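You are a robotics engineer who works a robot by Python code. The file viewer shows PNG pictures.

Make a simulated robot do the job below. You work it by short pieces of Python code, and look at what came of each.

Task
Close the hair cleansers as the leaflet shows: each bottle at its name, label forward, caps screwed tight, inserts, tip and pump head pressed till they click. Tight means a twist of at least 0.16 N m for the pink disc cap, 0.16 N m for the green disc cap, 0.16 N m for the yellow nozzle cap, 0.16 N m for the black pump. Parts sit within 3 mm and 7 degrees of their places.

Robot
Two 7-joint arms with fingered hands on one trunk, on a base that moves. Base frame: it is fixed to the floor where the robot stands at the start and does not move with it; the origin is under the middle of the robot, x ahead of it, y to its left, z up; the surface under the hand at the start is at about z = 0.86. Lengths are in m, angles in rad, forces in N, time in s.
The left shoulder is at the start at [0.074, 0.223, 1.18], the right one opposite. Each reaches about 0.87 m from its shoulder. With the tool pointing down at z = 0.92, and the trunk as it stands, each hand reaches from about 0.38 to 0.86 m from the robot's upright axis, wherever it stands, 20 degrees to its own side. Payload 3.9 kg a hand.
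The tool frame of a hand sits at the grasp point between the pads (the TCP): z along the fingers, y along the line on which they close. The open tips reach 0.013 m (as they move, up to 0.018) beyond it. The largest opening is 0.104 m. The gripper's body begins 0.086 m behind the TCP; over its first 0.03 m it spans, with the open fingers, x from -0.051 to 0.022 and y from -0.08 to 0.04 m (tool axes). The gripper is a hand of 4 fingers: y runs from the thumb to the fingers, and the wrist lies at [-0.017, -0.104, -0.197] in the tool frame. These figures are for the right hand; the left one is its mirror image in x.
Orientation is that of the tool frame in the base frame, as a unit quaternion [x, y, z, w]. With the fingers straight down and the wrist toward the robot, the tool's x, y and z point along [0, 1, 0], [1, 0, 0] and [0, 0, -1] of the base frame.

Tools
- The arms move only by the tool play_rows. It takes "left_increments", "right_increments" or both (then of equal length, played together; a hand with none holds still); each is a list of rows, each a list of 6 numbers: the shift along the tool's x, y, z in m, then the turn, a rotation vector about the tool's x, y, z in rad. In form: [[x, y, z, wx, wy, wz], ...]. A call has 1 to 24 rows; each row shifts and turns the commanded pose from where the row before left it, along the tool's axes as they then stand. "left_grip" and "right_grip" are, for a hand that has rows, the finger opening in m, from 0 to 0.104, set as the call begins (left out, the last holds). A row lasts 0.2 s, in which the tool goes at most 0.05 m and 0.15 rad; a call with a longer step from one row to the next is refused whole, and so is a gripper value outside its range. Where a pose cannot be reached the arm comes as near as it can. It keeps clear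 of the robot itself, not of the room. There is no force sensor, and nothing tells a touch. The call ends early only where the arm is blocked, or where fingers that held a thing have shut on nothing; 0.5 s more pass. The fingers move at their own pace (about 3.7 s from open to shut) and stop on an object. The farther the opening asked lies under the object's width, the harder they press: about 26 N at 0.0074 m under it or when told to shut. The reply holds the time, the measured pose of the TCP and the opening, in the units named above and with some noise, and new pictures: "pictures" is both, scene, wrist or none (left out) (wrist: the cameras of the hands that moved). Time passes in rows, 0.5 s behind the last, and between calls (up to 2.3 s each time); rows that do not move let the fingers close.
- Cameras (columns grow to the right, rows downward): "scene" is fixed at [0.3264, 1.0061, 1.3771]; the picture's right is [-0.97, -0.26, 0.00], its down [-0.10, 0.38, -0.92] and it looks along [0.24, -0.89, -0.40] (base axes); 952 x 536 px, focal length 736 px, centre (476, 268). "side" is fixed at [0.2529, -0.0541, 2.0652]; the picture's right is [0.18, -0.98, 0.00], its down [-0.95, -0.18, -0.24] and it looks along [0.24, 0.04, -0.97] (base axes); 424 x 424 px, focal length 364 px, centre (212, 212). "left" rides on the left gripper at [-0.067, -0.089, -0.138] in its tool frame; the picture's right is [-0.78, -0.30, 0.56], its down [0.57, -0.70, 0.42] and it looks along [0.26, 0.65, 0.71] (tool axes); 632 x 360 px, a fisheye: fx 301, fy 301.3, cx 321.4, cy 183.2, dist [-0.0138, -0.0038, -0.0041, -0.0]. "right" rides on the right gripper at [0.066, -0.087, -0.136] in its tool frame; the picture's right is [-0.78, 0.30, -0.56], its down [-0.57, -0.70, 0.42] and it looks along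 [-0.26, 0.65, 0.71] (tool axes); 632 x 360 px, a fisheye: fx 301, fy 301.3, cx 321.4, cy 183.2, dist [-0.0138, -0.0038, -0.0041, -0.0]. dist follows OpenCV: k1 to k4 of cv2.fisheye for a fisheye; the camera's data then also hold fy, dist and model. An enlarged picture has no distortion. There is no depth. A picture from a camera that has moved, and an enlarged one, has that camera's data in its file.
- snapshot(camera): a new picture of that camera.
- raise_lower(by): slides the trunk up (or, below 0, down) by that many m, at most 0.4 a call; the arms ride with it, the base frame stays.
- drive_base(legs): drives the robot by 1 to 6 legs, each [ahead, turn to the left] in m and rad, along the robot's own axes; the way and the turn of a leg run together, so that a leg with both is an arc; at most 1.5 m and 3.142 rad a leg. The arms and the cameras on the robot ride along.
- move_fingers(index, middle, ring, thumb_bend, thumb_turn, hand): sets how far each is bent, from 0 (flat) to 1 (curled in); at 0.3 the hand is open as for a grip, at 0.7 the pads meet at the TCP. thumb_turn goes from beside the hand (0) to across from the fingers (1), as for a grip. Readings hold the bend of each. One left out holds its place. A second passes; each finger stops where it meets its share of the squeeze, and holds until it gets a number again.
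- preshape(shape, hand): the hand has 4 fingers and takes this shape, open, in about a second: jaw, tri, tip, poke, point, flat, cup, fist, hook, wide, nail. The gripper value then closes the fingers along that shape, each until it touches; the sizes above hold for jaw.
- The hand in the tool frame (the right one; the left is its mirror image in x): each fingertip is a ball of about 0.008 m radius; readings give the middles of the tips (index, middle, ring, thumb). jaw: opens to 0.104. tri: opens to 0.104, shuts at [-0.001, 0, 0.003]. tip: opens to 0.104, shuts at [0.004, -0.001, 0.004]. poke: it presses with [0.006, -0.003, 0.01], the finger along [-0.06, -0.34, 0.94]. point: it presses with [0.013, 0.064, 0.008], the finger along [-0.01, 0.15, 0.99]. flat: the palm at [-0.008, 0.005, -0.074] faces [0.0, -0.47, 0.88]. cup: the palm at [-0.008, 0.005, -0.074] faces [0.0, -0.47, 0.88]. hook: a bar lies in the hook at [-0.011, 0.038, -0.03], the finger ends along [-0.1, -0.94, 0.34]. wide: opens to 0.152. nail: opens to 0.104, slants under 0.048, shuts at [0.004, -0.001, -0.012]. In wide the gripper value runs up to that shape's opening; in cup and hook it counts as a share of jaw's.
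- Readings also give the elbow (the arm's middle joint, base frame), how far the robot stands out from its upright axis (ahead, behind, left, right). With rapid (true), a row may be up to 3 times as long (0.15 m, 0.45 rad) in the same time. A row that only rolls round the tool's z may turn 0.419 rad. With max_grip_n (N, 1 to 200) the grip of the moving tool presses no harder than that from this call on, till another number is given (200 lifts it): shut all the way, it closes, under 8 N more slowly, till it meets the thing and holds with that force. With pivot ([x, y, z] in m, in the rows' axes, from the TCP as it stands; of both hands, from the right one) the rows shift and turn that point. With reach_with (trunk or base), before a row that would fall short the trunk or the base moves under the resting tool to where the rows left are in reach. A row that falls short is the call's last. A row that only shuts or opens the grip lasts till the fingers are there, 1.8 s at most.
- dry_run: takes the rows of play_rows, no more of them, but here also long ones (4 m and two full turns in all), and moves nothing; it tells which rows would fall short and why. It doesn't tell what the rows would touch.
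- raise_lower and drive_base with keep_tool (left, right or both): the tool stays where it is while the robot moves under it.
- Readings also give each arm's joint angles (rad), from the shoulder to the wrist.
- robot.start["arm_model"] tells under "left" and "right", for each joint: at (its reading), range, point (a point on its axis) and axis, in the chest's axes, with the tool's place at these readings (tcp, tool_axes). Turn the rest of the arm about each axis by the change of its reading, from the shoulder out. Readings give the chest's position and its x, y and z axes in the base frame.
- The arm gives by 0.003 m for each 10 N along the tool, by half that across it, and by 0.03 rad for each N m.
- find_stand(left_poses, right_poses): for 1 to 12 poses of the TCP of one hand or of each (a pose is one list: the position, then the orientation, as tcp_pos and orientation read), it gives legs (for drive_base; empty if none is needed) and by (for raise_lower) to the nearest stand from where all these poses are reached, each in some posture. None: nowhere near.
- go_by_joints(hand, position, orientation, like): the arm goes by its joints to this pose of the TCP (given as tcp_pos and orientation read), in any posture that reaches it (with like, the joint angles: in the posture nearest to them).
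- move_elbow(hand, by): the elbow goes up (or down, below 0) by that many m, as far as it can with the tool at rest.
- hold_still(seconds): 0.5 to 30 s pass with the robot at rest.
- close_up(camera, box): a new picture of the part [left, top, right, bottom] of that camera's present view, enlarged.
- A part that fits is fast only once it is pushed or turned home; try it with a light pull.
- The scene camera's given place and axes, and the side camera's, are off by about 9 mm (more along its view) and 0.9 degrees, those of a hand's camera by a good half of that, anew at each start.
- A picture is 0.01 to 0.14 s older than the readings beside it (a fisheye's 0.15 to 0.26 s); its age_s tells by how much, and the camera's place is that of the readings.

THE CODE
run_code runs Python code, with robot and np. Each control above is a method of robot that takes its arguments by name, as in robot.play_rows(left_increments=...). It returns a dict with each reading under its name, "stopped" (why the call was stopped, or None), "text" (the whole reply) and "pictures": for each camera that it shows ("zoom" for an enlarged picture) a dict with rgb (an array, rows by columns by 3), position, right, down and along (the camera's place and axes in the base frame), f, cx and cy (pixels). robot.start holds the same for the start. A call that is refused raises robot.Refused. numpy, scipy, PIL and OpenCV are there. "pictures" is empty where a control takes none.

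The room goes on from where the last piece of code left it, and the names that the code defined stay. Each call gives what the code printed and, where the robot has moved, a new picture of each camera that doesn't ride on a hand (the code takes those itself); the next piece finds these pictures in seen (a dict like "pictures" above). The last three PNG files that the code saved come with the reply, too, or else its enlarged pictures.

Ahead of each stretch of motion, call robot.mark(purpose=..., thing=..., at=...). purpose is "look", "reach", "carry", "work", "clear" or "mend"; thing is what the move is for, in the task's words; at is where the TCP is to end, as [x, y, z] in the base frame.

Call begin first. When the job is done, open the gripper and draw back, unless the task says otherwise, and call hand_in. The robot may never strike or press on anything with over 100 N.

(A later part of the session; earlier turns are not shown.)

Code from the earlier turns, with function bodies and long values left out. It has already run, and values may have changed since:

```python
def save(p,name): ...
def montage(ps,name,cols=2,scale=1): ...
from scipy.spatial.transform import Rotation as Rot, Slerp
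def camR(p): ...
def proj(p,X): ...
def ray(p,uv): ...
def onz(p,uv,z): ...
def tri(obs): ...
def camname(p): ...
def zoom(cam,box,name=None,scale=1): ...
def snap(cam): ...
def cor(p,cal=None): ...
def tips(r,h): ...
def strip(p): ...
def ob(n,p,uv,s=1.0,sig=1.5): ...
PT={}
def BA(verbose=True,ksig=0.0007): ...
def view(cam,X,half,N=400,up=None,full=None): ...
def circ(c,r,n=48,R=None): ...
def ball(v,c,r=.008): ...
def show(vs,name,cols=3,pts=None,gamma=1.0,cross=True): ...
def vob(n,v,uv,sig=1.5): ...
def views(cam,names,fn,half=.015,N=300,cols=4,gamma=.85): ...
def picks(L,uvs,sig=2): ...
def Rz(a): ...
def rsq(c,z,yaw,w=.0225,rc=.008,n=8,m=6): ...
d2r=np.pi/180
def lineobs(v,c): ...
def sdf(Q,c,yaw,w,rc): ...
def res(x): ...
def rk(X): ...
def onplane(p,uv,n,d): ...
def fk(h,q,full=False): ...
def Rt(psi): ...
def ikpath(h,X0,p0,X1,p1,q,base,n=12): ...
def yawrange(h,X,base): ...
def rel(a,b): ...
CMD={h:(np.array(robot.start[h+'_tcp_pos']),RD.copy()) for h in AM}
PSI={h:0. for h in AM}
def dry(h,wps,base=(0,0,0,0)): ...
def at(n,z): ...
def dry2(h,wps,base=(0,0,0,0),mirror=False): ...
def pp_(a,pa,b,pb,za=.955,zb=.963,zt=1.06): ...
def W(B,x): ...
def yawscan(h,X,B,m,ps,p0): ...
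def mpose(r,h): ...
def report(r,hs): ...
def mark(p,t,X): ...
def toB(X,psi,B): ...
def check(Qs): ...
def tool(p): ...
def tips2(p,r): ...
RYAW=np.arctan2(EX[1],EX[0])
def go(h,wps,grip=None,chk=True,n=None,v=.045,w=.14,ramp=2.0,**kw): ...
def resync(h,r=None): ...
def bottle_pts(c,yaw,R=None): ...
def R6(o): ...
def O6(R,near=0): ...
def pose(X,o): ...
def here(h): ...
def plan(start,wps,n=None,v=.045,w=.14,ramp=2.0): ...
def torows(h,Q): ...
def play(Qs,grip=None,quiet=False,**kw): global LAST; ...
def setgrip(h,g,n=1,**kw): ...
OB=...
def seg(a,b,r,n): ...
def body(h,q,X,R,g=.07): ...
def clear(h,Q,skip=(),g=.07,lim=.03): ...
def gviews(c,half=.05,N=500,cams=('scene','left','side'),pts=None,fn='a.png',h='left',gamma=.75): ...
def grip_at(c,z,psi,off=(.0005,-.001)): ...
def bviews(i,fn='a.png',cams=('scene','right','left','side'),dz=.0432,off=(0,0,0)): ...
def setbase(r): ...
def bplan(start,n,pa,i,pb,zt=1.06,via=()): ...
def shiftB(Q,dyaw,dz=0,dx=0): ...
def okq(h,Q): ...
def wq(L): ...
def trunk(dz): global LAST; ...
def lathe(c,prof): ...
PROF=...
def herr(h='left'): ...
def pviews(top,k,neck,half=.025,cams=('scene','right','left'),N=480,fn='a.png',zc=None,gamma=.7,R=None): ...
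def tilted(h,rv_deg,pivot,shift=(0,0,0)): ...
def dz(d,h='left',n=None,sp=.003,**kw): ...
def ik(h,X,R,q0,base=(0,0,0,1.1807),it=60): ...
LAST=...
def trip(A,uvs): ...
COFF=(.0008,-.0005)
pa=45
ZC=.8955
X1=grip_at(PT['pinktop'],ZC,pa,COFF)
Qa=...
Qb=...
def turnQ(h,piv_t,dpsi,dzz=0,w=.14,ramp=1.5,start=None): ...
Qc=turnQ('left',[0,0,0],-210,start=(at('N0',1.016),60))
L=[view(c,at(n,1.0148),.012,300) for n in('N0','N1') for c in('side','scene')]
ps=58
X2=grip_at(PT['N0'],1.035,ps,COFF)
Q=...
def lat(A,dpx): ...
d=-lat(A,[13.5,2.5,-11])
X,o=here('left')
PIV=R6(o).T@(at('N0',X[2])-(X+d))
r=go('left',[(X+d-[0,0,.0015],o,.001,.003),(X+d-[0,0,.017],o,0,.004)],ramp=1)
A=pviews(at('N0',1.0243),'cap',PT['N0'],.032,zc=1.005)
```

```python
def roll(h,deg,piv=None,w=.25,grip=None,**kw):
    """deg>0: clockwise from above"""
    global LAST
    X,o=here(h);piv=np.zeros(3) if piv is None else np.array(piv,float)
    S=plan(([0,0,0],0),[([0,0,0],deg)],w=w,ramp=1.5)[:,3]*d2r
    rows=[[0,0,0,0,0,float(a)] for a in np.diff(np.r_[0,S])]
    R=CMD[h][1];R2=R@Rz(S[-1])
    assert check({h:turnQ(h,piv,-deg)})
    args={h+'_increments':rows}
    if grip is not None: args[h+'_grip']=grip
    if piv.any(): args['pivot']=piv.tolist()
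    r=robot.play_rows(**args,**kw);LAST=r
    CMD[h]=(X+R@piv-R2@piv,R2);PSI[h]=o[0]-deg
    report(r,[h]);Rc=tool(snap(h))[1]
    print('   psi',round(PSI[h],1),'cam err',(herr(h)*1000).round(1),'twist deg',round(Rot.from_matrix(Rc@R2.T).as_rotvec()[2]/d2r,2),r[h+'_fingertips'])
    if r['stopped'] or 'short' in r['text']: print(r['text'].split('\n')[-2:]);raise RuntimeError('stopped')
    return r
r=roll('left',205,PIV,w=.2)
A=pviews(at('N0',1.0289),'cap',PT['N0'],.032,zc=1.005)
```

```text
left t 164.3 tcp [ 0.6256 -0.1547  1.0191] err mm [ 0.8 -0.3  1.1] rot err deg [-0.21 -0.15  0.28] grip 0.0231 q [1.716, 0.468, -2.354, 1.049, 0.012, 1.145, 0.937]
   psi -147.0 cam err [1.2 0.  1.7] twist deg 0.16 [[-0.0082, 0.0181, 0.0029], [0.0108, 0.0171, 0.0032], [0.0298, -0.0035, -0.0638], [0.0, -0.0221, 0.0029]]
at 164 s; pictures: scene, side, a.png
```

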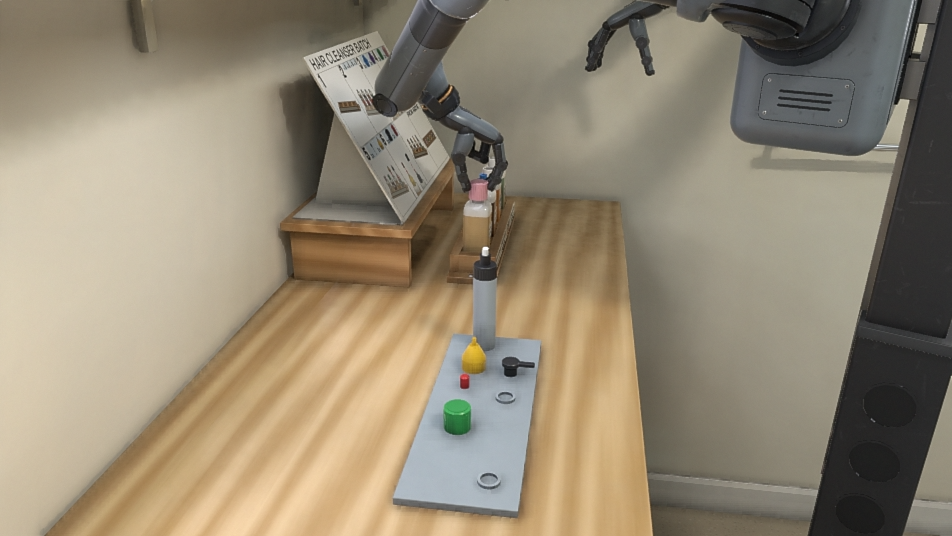

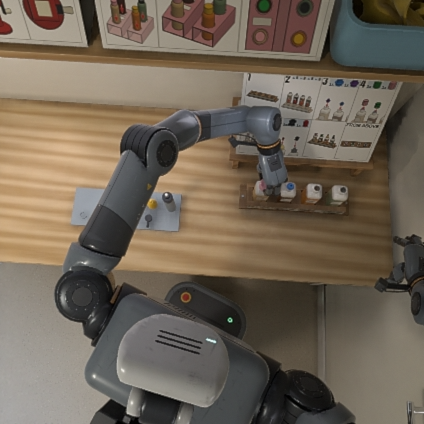

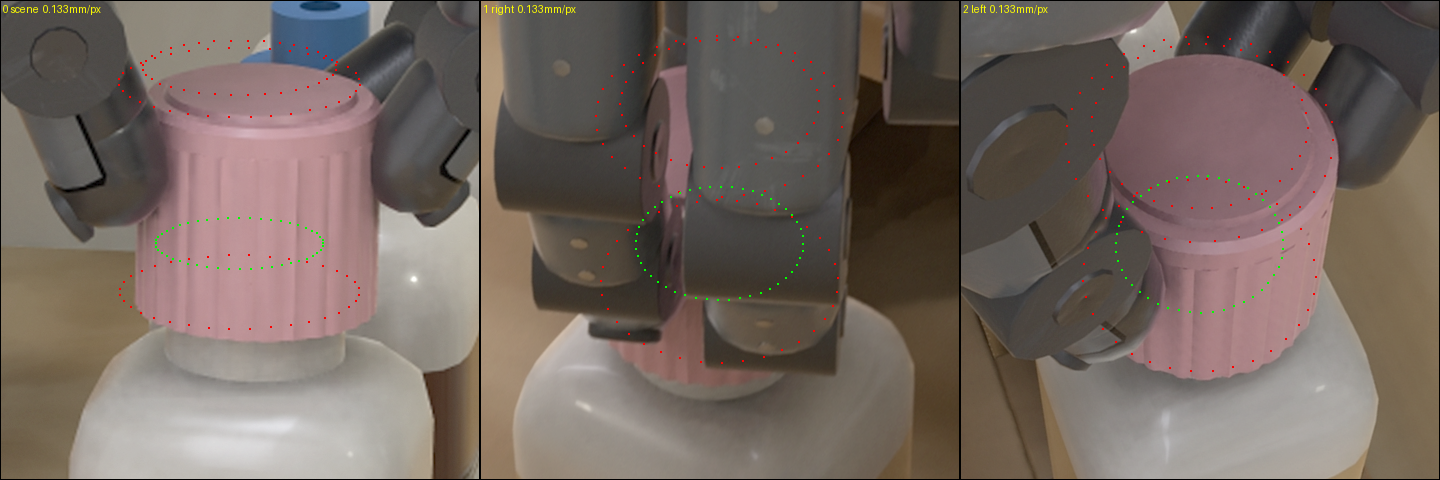

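```python
print(LAST['left_elbow'],clear('left',wq([here('left')]),g=.03,skip=('N0','P0'),lim=.12),[l for l in LAST['text'].split('\n') if 'allow' in l])
setgrip('left',.044)
def capviews(n,z,half=.022,cams=('scene','left','side','right'),fn='a.png'):
    A=[view(c,at(n,z),half,330) for c in cams];show(A,fn,4,[circ(at(n,z),.0128)],.7);return A
A=capviews('N0',1.0266)
print(okq('left',turnQ('left',PIV,205)),okq('left',turnQ('left',PIV,-60)))
```

```text
[0.5174, 0.1143, 1.39] {'shelf': (0.058, 'fore', 0), 'leaflet': (0.037, 'wrist', 0), 'N1': (0.034, 'fing', 0), 'P1': (0.035, 'fing', 0), 'stand': (0.073, 'thumb', 0), 'rack': (0.1, 'thumb', 0), 'P2': (0.101, 'fing', 0), 'N2': (0.106, 'fing', 0)} ["left joints allow a turn about the tool's z of: [2.793, -4.014]"]
left t 165.7 tcp [ 0.6248 -0.1548  1.0173] err mm [-0.  -0.4 -0.7] rot err deg [-0.21 -0.15  0.03] grip 0.0447 q [1.712, 0.466, -2.354, 1.047, 0.012, 1.145, 0.935]
  tips [[-0.0088, 0.0294, 0.003], [0.0105, 0.03, 0.0042], [0.0301, -0.0072, -0.0547], [-0.0005, -0.0308, 0.0022]] [0.54, 0.53, 0.96, 0.51, 1.0]
ok ok
at 166 s; pictures: scene, side, a.png
```

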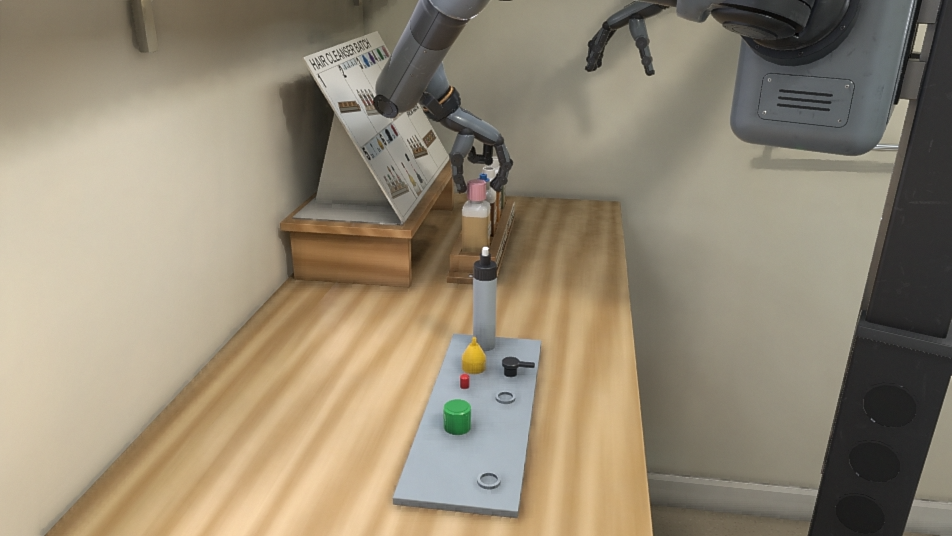

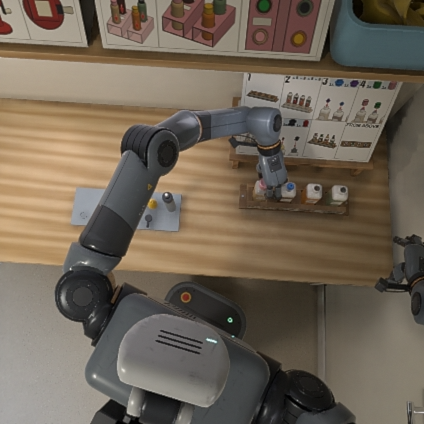

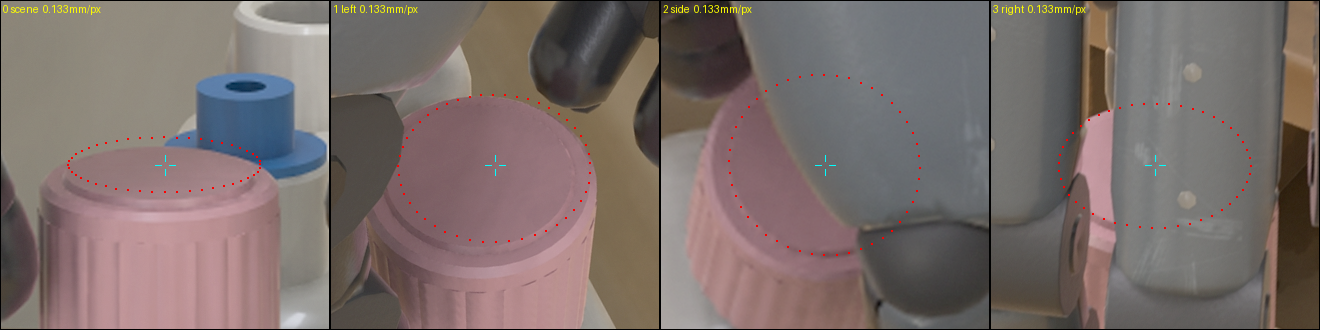

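```python
c=trip(A[:2],[(160,173),(480,171)]);PT['N0'][:2]=c[:2]
def back(h,deg,centre,piv,w=.3):
    X,R=CMD[h];R2=R@Rz(-deg*d2r);T_=np.array([centre[0],centre[1],X[2]])-R2@piv
    pv=np.linalg.lstsq((R-R2)[:2,:2],(T_-X)[:2],rcond=None)[0]
    return roll(h,-deg,np.r_[pv,0],w)
PIV=np.array([.001,-.0015,0])
back('left',203,PT['N0'],PIV)
setgrip('left',0)
def ribs(n,z,h='left'):
    return [view('scene',at(n,z-.017),.03,400),view(h,at(n,z-.012),.026,400)]
B0=ribs('N0',1.025)
roll('left',100,PIV,w=.2)
B1=ribs('N0',1.025)
show([B0[0],B1[0],B0[1],B1[1]],'a.png',4,None,.7,False)
```

```text
tri [ 0.629  -0.1553  1.0248] [0.43 0.43]
left t 169.0 tcp [ 0.6299 -0.155   1.0179] err mm [-0.8 -0.4 -0.1] rot err deg [-0.14 -0.08 -0.08] grip 0.0447 q [1.749, 0.328, -1.925, 1.536, 1.543, -1.529, 2.77]
   psi 56.0 cam err [-1.4 -2.4  0.9] twist deg 0.03 [[-0.0088, 0.0294, 0.003], [0.0105, 0.03, 0.0042], [0.0303, -0.0068, -0.0538], [0.0003, -0.0312, 0.0026]]
left t 170.7 tcp [ 0.6301 -0.1551  1.0179] err mm [-0.6 -0.5 -0.1] rot err deg [ 0.08 -0.14 -0.19] grip 0.0263 q [1.749, 0.328, -1.927, 1.536, 1.543, -1.529, 2.768]
  tips [[-0.0089, 0.0197, 0.0042], [0.0109, 0.0203, 0.0044], [0.0297, -0.007, -0.0575], [-0.0003, -0.0207, 0.0032]] [0.61, 0.6, 0.98, 0.6, 1.0]
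left t 174.2 tcp [ 0.629  -0.1577  1.0173] err mm [-0.4 -0.7 -0.7] rot err deg [ 0.2  -0.17  0.05] grip 0.0248 q [1.831, 0.766, -2.262, 1.93, 0.501, -0.492, 1.859]
   psi -44.0 cam err [-0.6 -1.9  0.8] twist deg 0.07 [[-0.0088, 0.02, 0.0042], [0.0109, 0.0203, 0.0044], [0.0303, -0.0043, -0.0646], [-0.0001, -0.0196, 0.0028]]
at 174 s; pictures: scene, side, a.png
```

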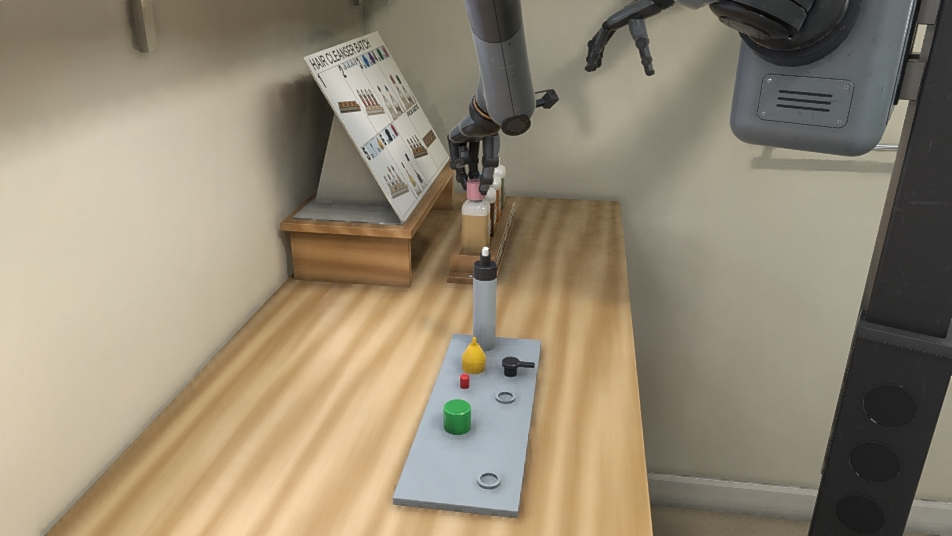

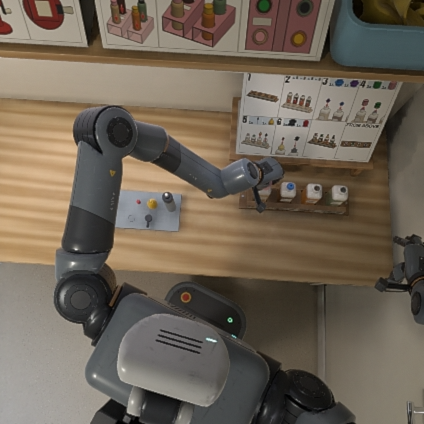

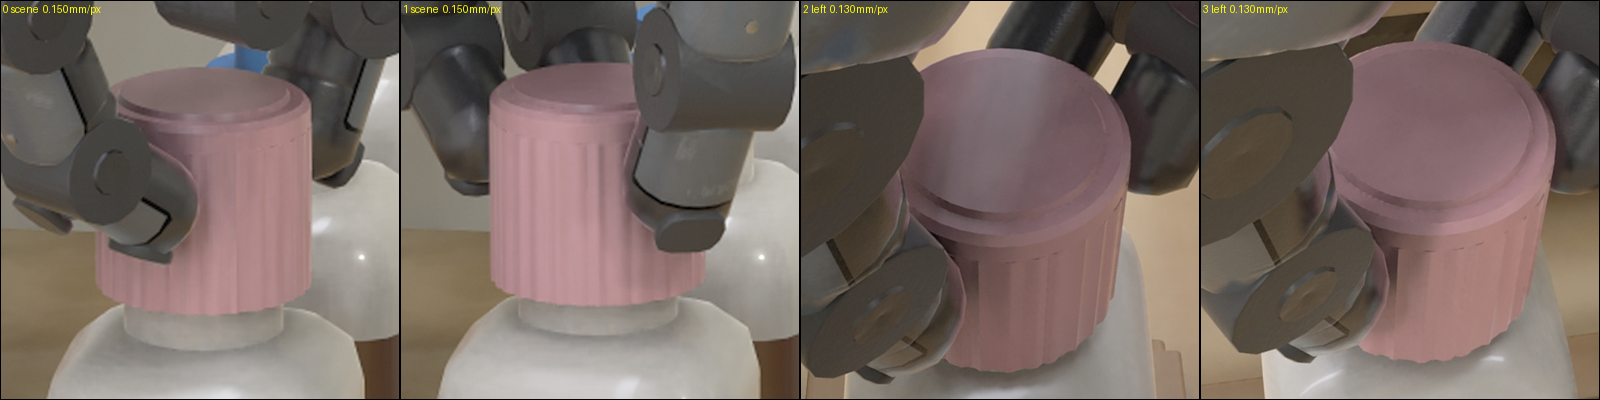

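```python
def roll(h,deg,piv=None,w=.25,grip=None,down=0.,**kw):
    global LAST
    X,o=here(h);piv=np.zeros(3) if piv is None else np.array(piv,float)
    R=CMD[h][1];R2=R@Rz(deg*d2r)
    assert check({h:turnQ(h,piv,-deg,-down)})
    for ww in (w,.145):
        S=plan(([0,0,0],0),[([0,0,0],deg)],w=ww,ramp=1.5)[:,3]*d2r
        rows=[[0,0,float(down*a/S[-1]),0,0,float(a)] for a in np.diff(np.r_[0,S])]
        args={h+'_increments':rows}
        if grip is not None: args[h+'_grip']=grip
        if piv.any(): args['pivot']=piv.tolist()
        try: r=robot.play_rows(**args,**kw);break
        except robot.Refused as ex:
            print('refused',ex)
            if ww==.145: raise
    LAST=r
    CMD[h]=(X+R@piv-R2@piv+R[:,2]*down,R2);PSI[h]=o[0]-deg
    report(r,[h]);Rc=tool(snap(h))[1];r['twist']=Rot.from_matrix(Rc@R2.T).as_rotvec()[2]/d2r
    print('   psi',round(PSI[h],1),'cam err',(herr(h)*1000).round(1),'twist deg',round(r['twist'],2),r[h+'_fingertips'])
    if r['stopped'] or 'short' in r['text']: print(r['text'].split('\n')[-2:]);raise RuntimeError('stopped')
    return r
roll('left',100,[.001,-.0005,0],w=.2,down=.003)
B2=ribs('N0',1.025)
show([B1[0],B2[0],B1[1],B2[1]],'a.png',4,None,.7,False)
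```

```text
left t 177.6 tcp [ 0.6285 -0.156   1.0158] err mm [-0.2 -0.5  0.8] rot err deg [-0.05 -0.36  0.15] grip 0.0251 q [1.635, 0.513, -2.208, 1.023, -0.147, 1.131, 1.045]
   psi -144.0 cam err [-0.3 -1.1  0.7] twist deg 0.02 [[-0.0075, 0.019, 0.0024], [0.0104, 0.0198, 0.003], [0.0303, -0.0043, -0.0646], [0.0006, -0.0205, 0.0021]]
at 178 s; pictures: scene, side, a.png
```

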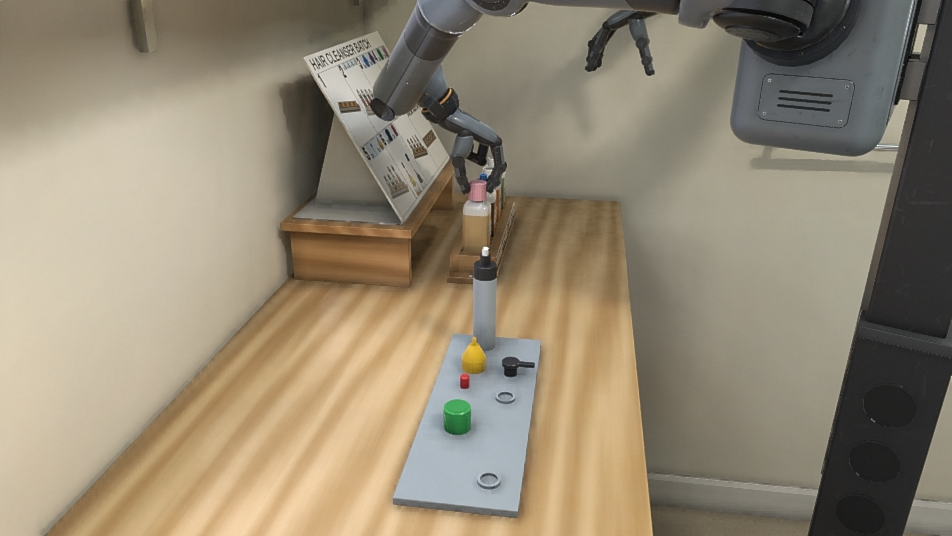

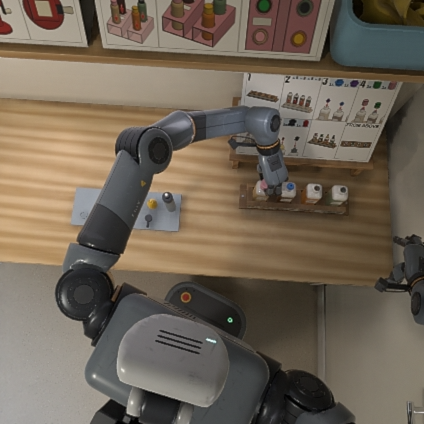

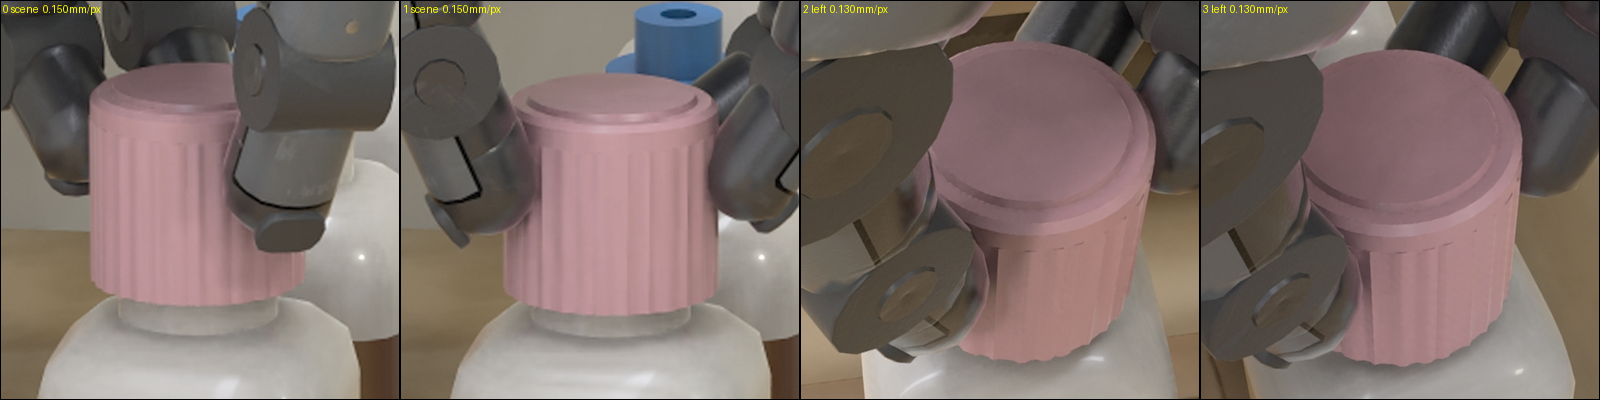

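```python
PT['N0'][:2]=[.6283,-.154];PIV=np.array([.001,-.001,0])
setgrip('left',.044)
back('left',200,PT['N0'],PIV)
setgrip('left',0)
B0=ribs('N0',1.025)
roll('left',100,PIV,w=.2,down=.0015)
B1=ribs('N0',1.025)
show([B0[0],B1[0],B0[1],B1[1]],'a.png',4,None,.7,False)
```

```text
left t 179.0 tcp [ 0.6286 -0.1563  1.0156] err mm [-0.1 -0.8  0.6] rot err deg [-0.1 -0.2 -0. ] grip 0.0441 q [1.634, 0.513, -2.208, 1.019, -0.147, 1.134, 1.044]
  tips [[-0.0095, 0.0287, 0.0035], [0.0107, 0.03, 0.0042], [0.03, -0.0066, -0.0551], [0.0009, -0.0312, 0.0028]] [0.53, 0.53, 0.96, 0.53, 1.0]
left t 182.2 tcp [ 0.63   -0.1548  1.0155] err mm [ 0.3 -1.1  0.5] rot err deg [-0.03 -0.11  0.03] grip 0.0439 q [1.716, 0.34, -1.897, 1.539, 1.508, -1.557, 2.775]
   psi 56.0 cam err [-0.2 -1.   0.9] twist deg 0.2 [[-0.0106, 0.0301, 0.0035], [0.0107, 0.03, 0.0042], [0.0304, -0.0074, -0.0536], [-0.0009, -0.0313, 0.0032]]
left t 183.7 tcp [ 0.6304 -0.155   1.0152] err mm [ 0.7 -1.3  0.2] rot err deg [ 0.08 -0.14 -0.08] grip 0.0265 q [1.716, 0.34, -1.899, 1.539, 1.506, -1.555, 2.773]
  tips [[-0.0091, 0.0199, 0.0039], [0.0104, 0.0188, 0.0043], [0.0297, -0.007, -0.0579], [-0.0005, -0.0223, 0.0014]] [0.61, 0.61, 0.98, 0.59, 1.0]
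left t 186.4 tcp [ 0.6267 -0.1557  1.0132] err mm [-1.6 -0.3 -0.3] rot err deg [ 0.   0.  -0.1] grip 0.0241 q [1.803, 0.775, -2.248, 1.93, 0.483, -0.501, 1.852]
   psi -44.0 cam err [-1.1 -1.   1.6] twist deg -0.06 [[-0.0081, 0.0186, 0.0033], [0.0104, 0.0188, 0.0043], [0.0302, -0.0041, -0.065], [0.0014, -0.0221, 0.0023]]
at 186 s; pictures: scene, side, a.png
```

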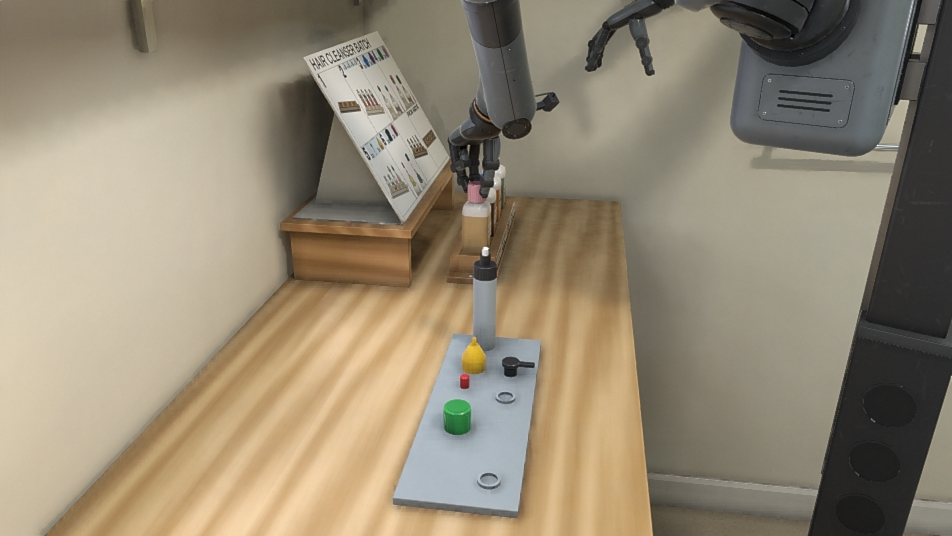

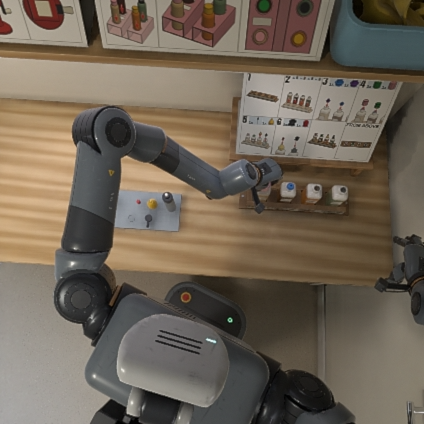

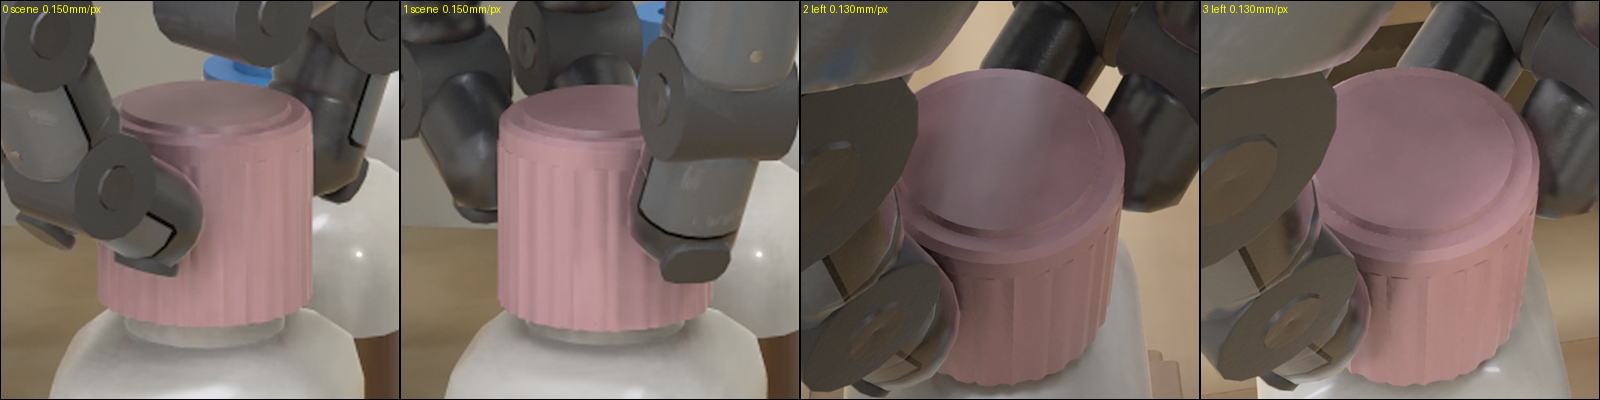

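```python
roll('left',100,[.001,-.0018,0],w=.2,down=.001)
B2=ribs('N0',1.025)
show([B1[0],B2[0],B1[1],B2[1]],'a.png',4,None,.7,False)
```

```text
left t 189.1 tcp [ 0.623  -0.1497  1.0135] err mm [-2.7  4.   1. ] rot err deg [-0.05  0.15 -0.1 ] grip 0.023 q [1.63, 0.527, -2.204, 1.044, -0.155, 1.126, 1.045]
   psi -144.0 cam err [-2.5  2.7  1.9] twist deg 0.04 [[-0.0076, 0.0097, 0.0007], [0.0109, 0.0197, 0.0041], [0.0302, -0.0041, -0.065], [-0.0005, -0.018, 0.0016]]
at 189 s; pictures: scene, side, a.png
```

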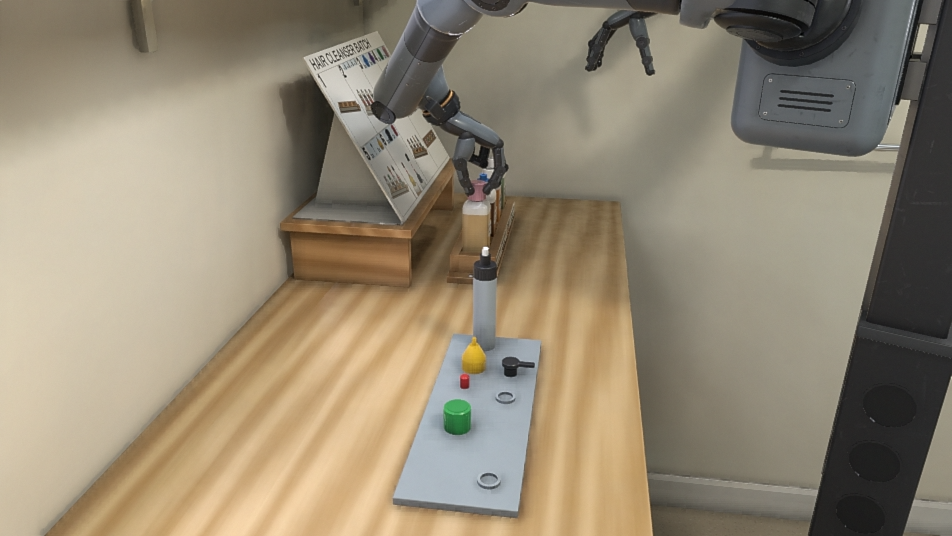

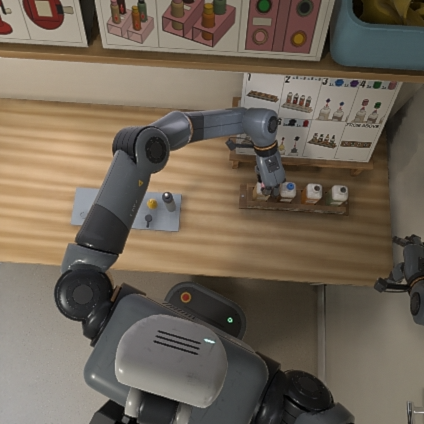

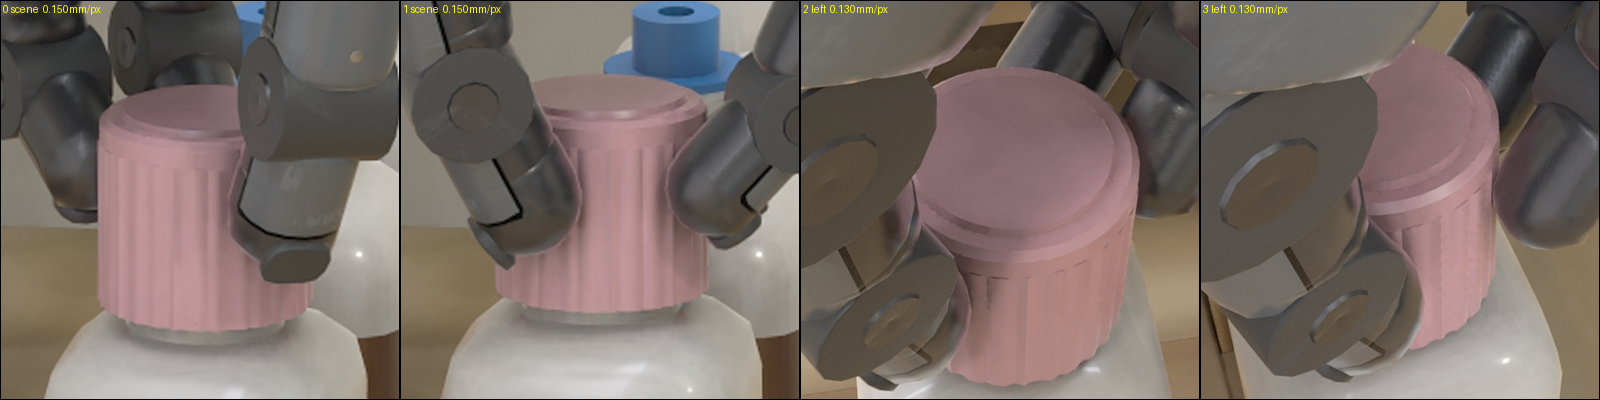

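```python
setgrip('left',.046)
A=capviews('N0',1.0225)
show([view('scene',at('N0',.96),.07,500),view('right',at('N0',.95),.07,500)],'b.png',2,bottle_pts(at(0,1.0043),RYAW),.8,False)
```

```text
left t 190.6 tcp [ 0.6254 -0.1548  1.0135] err mm [-0.3 -1.1  1. ] rot err deg [-0.1   0.05 -0.  ] grip 0.0461 q [1.63, 0.52, -2.203, 1.037, -0.154, 1.124, 1.045]
  tips [[-0.0103, 0.0307, 0.0035], [0.011, 0.0306, 0.0035], [0.0306, -0.0072, -0.0547], [0.0004, -0.0326, 0.0028]] [0.52, 0.52, 0.95, 0.52, 1.0]
at 191 s; pictures: scene, side, a.png, b.png
```

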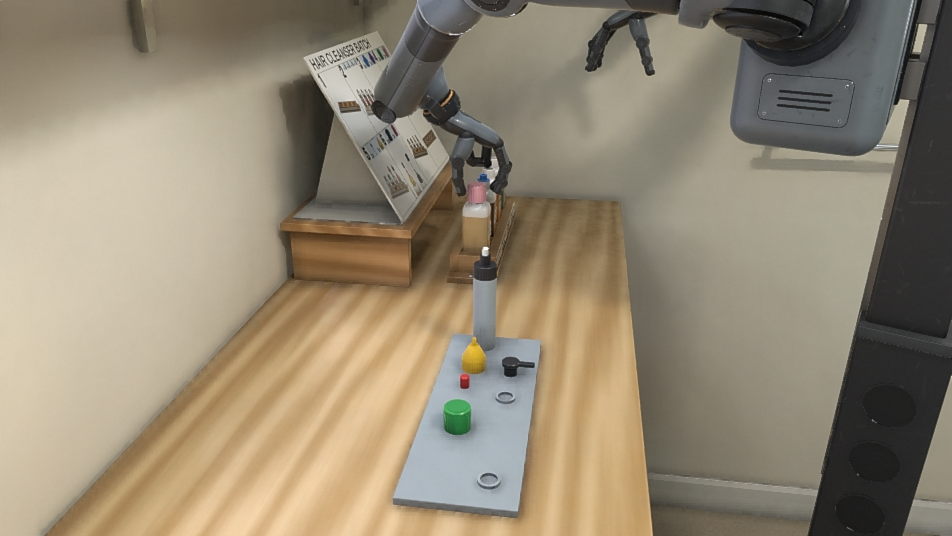

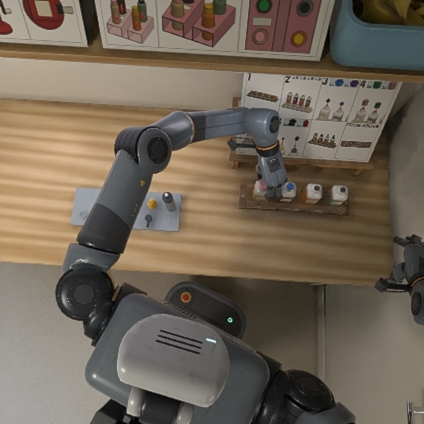

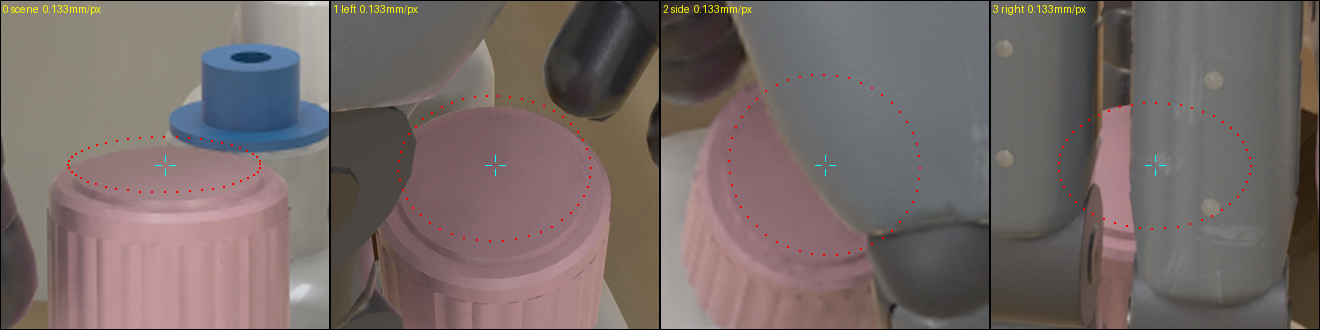

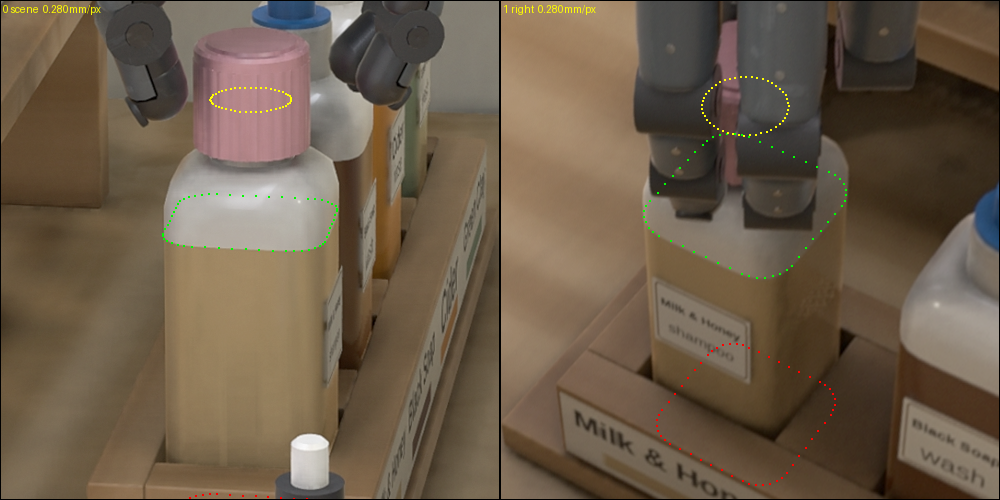

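```python
PT['N0'][:2]=[.6277,-.1528]
back('left',134,PT['N0'],PIV)
def tw(h='left'):
    Rc=tool(snap(h))[1];Rq=mpose(LAST,h)[1]
    return [round(Rot.from_matrix(R@CMD[h][1].T).as_rotvec()[2]/d2r,2) for R in(Rc,Rq)]
print('free',tw());Bs=[ribs('N0',1.022)]
setgrip('left',0,n=2,max_grip_n=200);print('gripped',tw());Bs.append(ribs('N0',1.022))
for k in range(2):
    roll('left',7,PIV,w=.08);Bs.append(ribs('N0',1.022));print(tw())
    if np.mean(tw())>.55: break
show([b[0] for b in Bs]+[b[1] for b in Bs],'a.png',len(Bs),None,.8,False)
```

```text
left t 193.1 tcp [ 0.6283 -0.1551  1.0135] err mm [-0.2 -1.1  1. ] rot err deg [-0.09 -0.07  0.02] grip 0.046 q [1.826, 0.634, -2.173, 1.957, 0.798, -0.946, 2.218]
   psi -10.0 cam err [ 0.4 -2.1  1.5] twist deg 0.12 [[-0.0103, 0.0307, 0.0035], [0.011, 0.0306, 0.0035], [0.0299, -0.007, -0.0538], [0.0004, -0.0326, 0.0028]]
free [np.float64(0.12), np.float64(0.02)]
left t 195.0 tcp [ 0.628  -0.1546  1.0126] err mm [-0.5 -0.6  0.1] rot err deg [-0.16  0.01 -0.14] grip 0.0224 q [1.824, 0.632, -2.173, 1.957, 0.794, -0.948, 2.22]
  tips [[-0.0084, 0.0188, 0.0045], [0.0117, 0.0185, 0.0041], [0.0306, -0.0074, -0.061], [0.0001, -0.0221, 0.0026]] [0.62, 0.61, 1.0, 0.6, 1.0]
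gripped [np.float64(0.06), np.float64(-0.14)]
left t 196.6 tcp [ 0.6283 -0.1548  1.0126] err mm [-0.1 -0.8  0.1] rot err deg [-0.02 -0.16  0.17] grip 0.021 q [1.819, 0.667, -2.19, 1.963, 0.717, -0.869, 2.149]
   psi -17.0 cam err [ 0.1 -1.5 -0.4] twist deg 0.19 [[-0.0084, 0.0188, 0.0045], [0.0117, 0.0185, 0.0041], [0.0298, -0.005, -0.064], [-0.0015, -0.0208, 0.0021]]
[np.float64(0.19), np.float64(0.17)]
left t 198.1 tcp [ 0.6282 -0.1541  1.0127] err mm [-0.   0.   0.2] rot err deg [ 0.06 -0.1   0.59] grip 0.021 q [1.826, 0.693, -2.22, 1.967, 0.649, -0.782, 2.093]
   psi -24.0 cam err [-0.1 -0.3  0.5] twist deg 0.69 [[-0.0084, 0.0188, 0.0045], [0.0109, 0.0175, 0.0033], [0.0298, -0.005, -0.064], [-0.0037, -0.02, 0.0025]]
[np.float64(0.69), np.float64(0.59)]
at 198 s; pictures: scene, side, a.png
```

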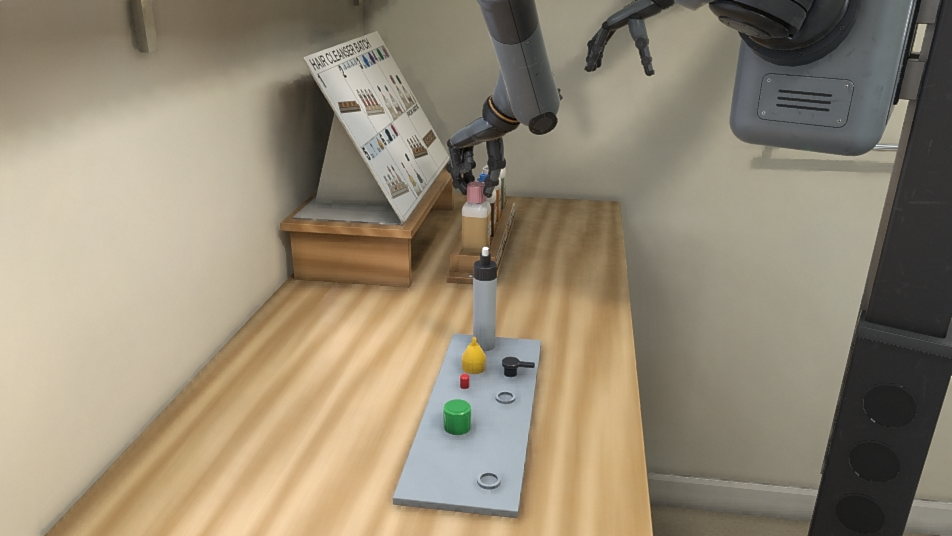

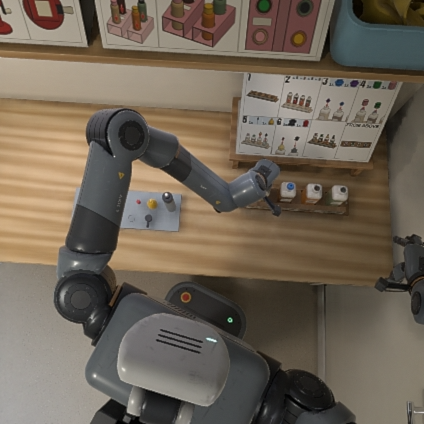

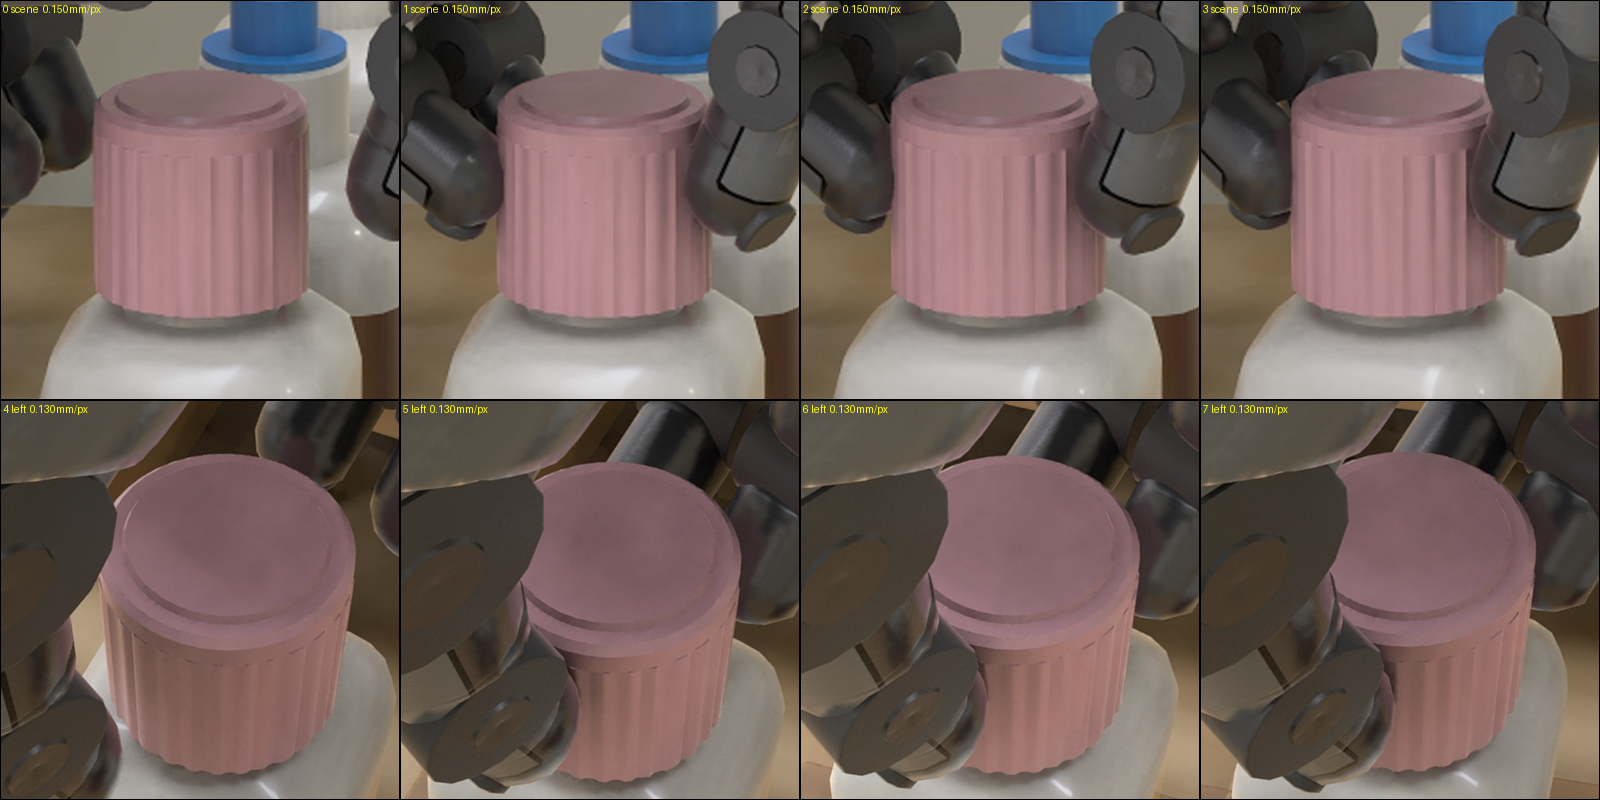

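```python
mark('clear','pink disc cap',at('N0',1.055))
setgrip('left',.046);print('released',tw())
OB['N0']=(at('N0',1.022),.016)
COFF=(.001,-.001);pa=35
X=CMD['left'][0];X1=grip_at(PT['greentop'],ZC,pa,COFF)
Qa=plan(here('left'),[(X+[0,0,.042],PSI['left'],.018,.025),([.645,.12,1.03],10,.1),([.61,.30,.96],30,.06),(X1+[0,0,.042],pa,.018),(X1,pa,0,.018)])
ps=42;X2=grip_at(PT['N1'],1.035,ps,(.001,-.0015))
Qb=plan((X1,pa),[(X1+[0,0,.04],pa,.02,.018),([.62,.30,.97],35,.06,.038),([.655,.10,1.04],36,.1,.038),([.64,-.12,1.068],38,.05,.038),(X2+[0,0,.033],ps,.012,.035),(X2,ps,0,.013)],ramp=1.6)
Qc=turnQ('left',[0,0,0],-185,start=(at('N1',1.016),ps))
print(len(Qa),len(Qb),okq('left',np.r_[Qa,Qb]),okq('left',np.r_[Qa,Qb,Qc]),clear('left',np.r_[Qa,Qb],g=.046,skip=('gcap','N1','P1')),clear('left',Qc,g=.044,skip=('N1','P1'),lim=.05))
assert check({'left':Qa})
mark('reach','green disc cap',X1)
r=play({'left':Qa});print(herr(),r['left_elbow'])
A=gviews(PT['greentop']-[0,0,.008],.045,400,('scene','left'),lathe(PT['greentop'],PROF['cap']))
```

```text
left t 200.3 tcp [ 0.6276 -0.1543  1.0123] err mm [-0.6 -0.2 -0.2] rot err deg [ 0.06 -0.1   0.17] grip 0.0454 q [1.824, 0.693, -2.22, 1.965, 0.644, -0.777, 2.087]
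  tips [[-0.0099, 0.0301, 0.0039], [0.0107, 0.031, 0.0041], [0.0303, -0.0075, -0.0538], [-0.0005, -0.0316, 0.0031]] [0.52, 0.52, 0.95, 0.52, 1.0]
released [np.float64(0.2), np.float64(0.17)]
18 23 ok ok {'N0': (0.004, 'thumb', 0), 'P0': (0.018, 'thumb', 0), 'table': (0.019, 'thumb', 17)} {'N0': (0.019, 'thumb', 16), 'P2': (0.024, 'fing', 13), 'N2': (0.027, 'fing', 18), 'P0': (0.023, 'thumb', 16), 'leaflet': (0.036, 'wrist', 24)}
left t 204.4 tcp [0.5218 0.3255 0.8953] err mm [-0.5 -0.5 -0.2] rot err deg [0.31 0.1  0.13] grip 0.0454 q [0.867, 1.763, -2.14, 2.231, -0.096, -0.972, 2.609]
[ 0.002  -0.0006  0.0002] [0.3457, 0.4448, 1.3835]
at 204 s; pictures: scene, side, a.png
```

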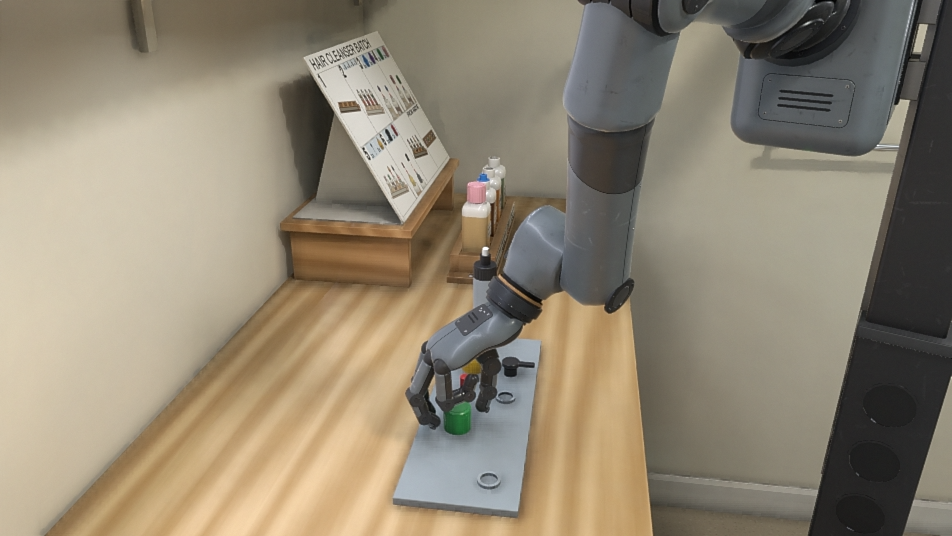

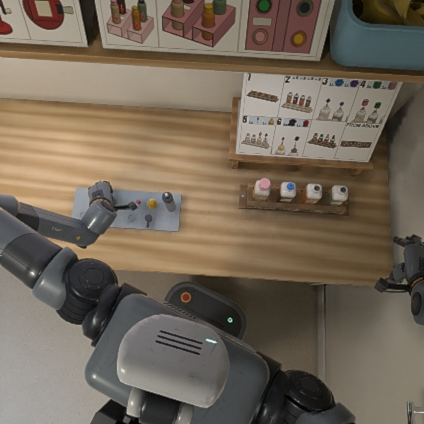

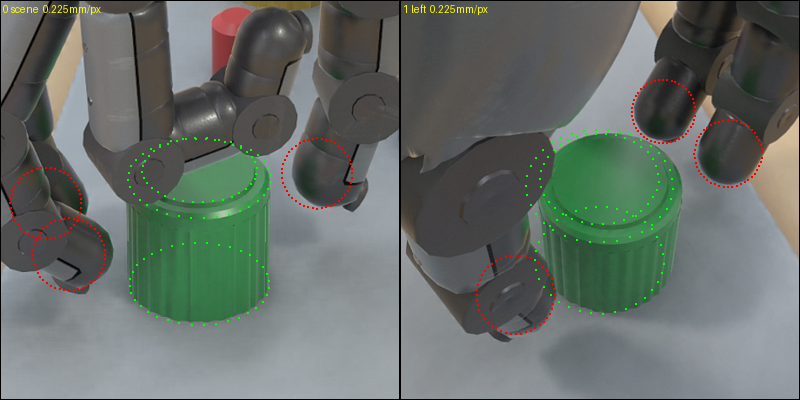

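```python
r=setgrip('left',0,max_grip_n=18)
del OB['gcap']
assert check({'left':Qb})
mark('carry','green disc cap',X2-[0,0,.014])
r=play({'left':Qb});print(r['left_fingertips'],r['left_elbow'],herr())
A=pviews(at('N1',1.0415),'cap',PT['N1'],.032,zc=1.018)
```

```text
left t 206.1 tcp [0.5219 0.3255 0.8953] err mm [-0.4 -0.5 -0.2] rot err deg [ 0.15  0.05 -0.03] grip 0.0221 q [0.867, 1.763, -2.14, 2.231, -0.096, -0.972, 2.609]
  tips [[-0.008, 0.0172, 0.0041], [0.0112, 0.0182, 0.0039], [0.0299, -0.0065, -0.0586], [-0.0001, -0.0217, 0.003]] [0.63, 0.62, 0.98, 0.6, 1.0]
left t 211.3 tcp [ 0.6387 -0.2318  1.0341] err mm [ 0.6 -0.  -0.9] rot err deg [ 0.2   0.16 -0.41] grip 0.0212 q [1.506, 0.197, -1.606, 1.304, 1.147, -1.724, 2.442]
[[-0.008, 0.0172, 0.0041], [0.0112, 0.0182, 0.0039], [0.0307, -0.0034, -0.0644], [0.0003, -0.0221, 0.0033]] [0.4959, 0.0505, 1.3201] [-0.0006 -0.0013  0.0004]
at 211 s; pictures: scene, side, a.png
```

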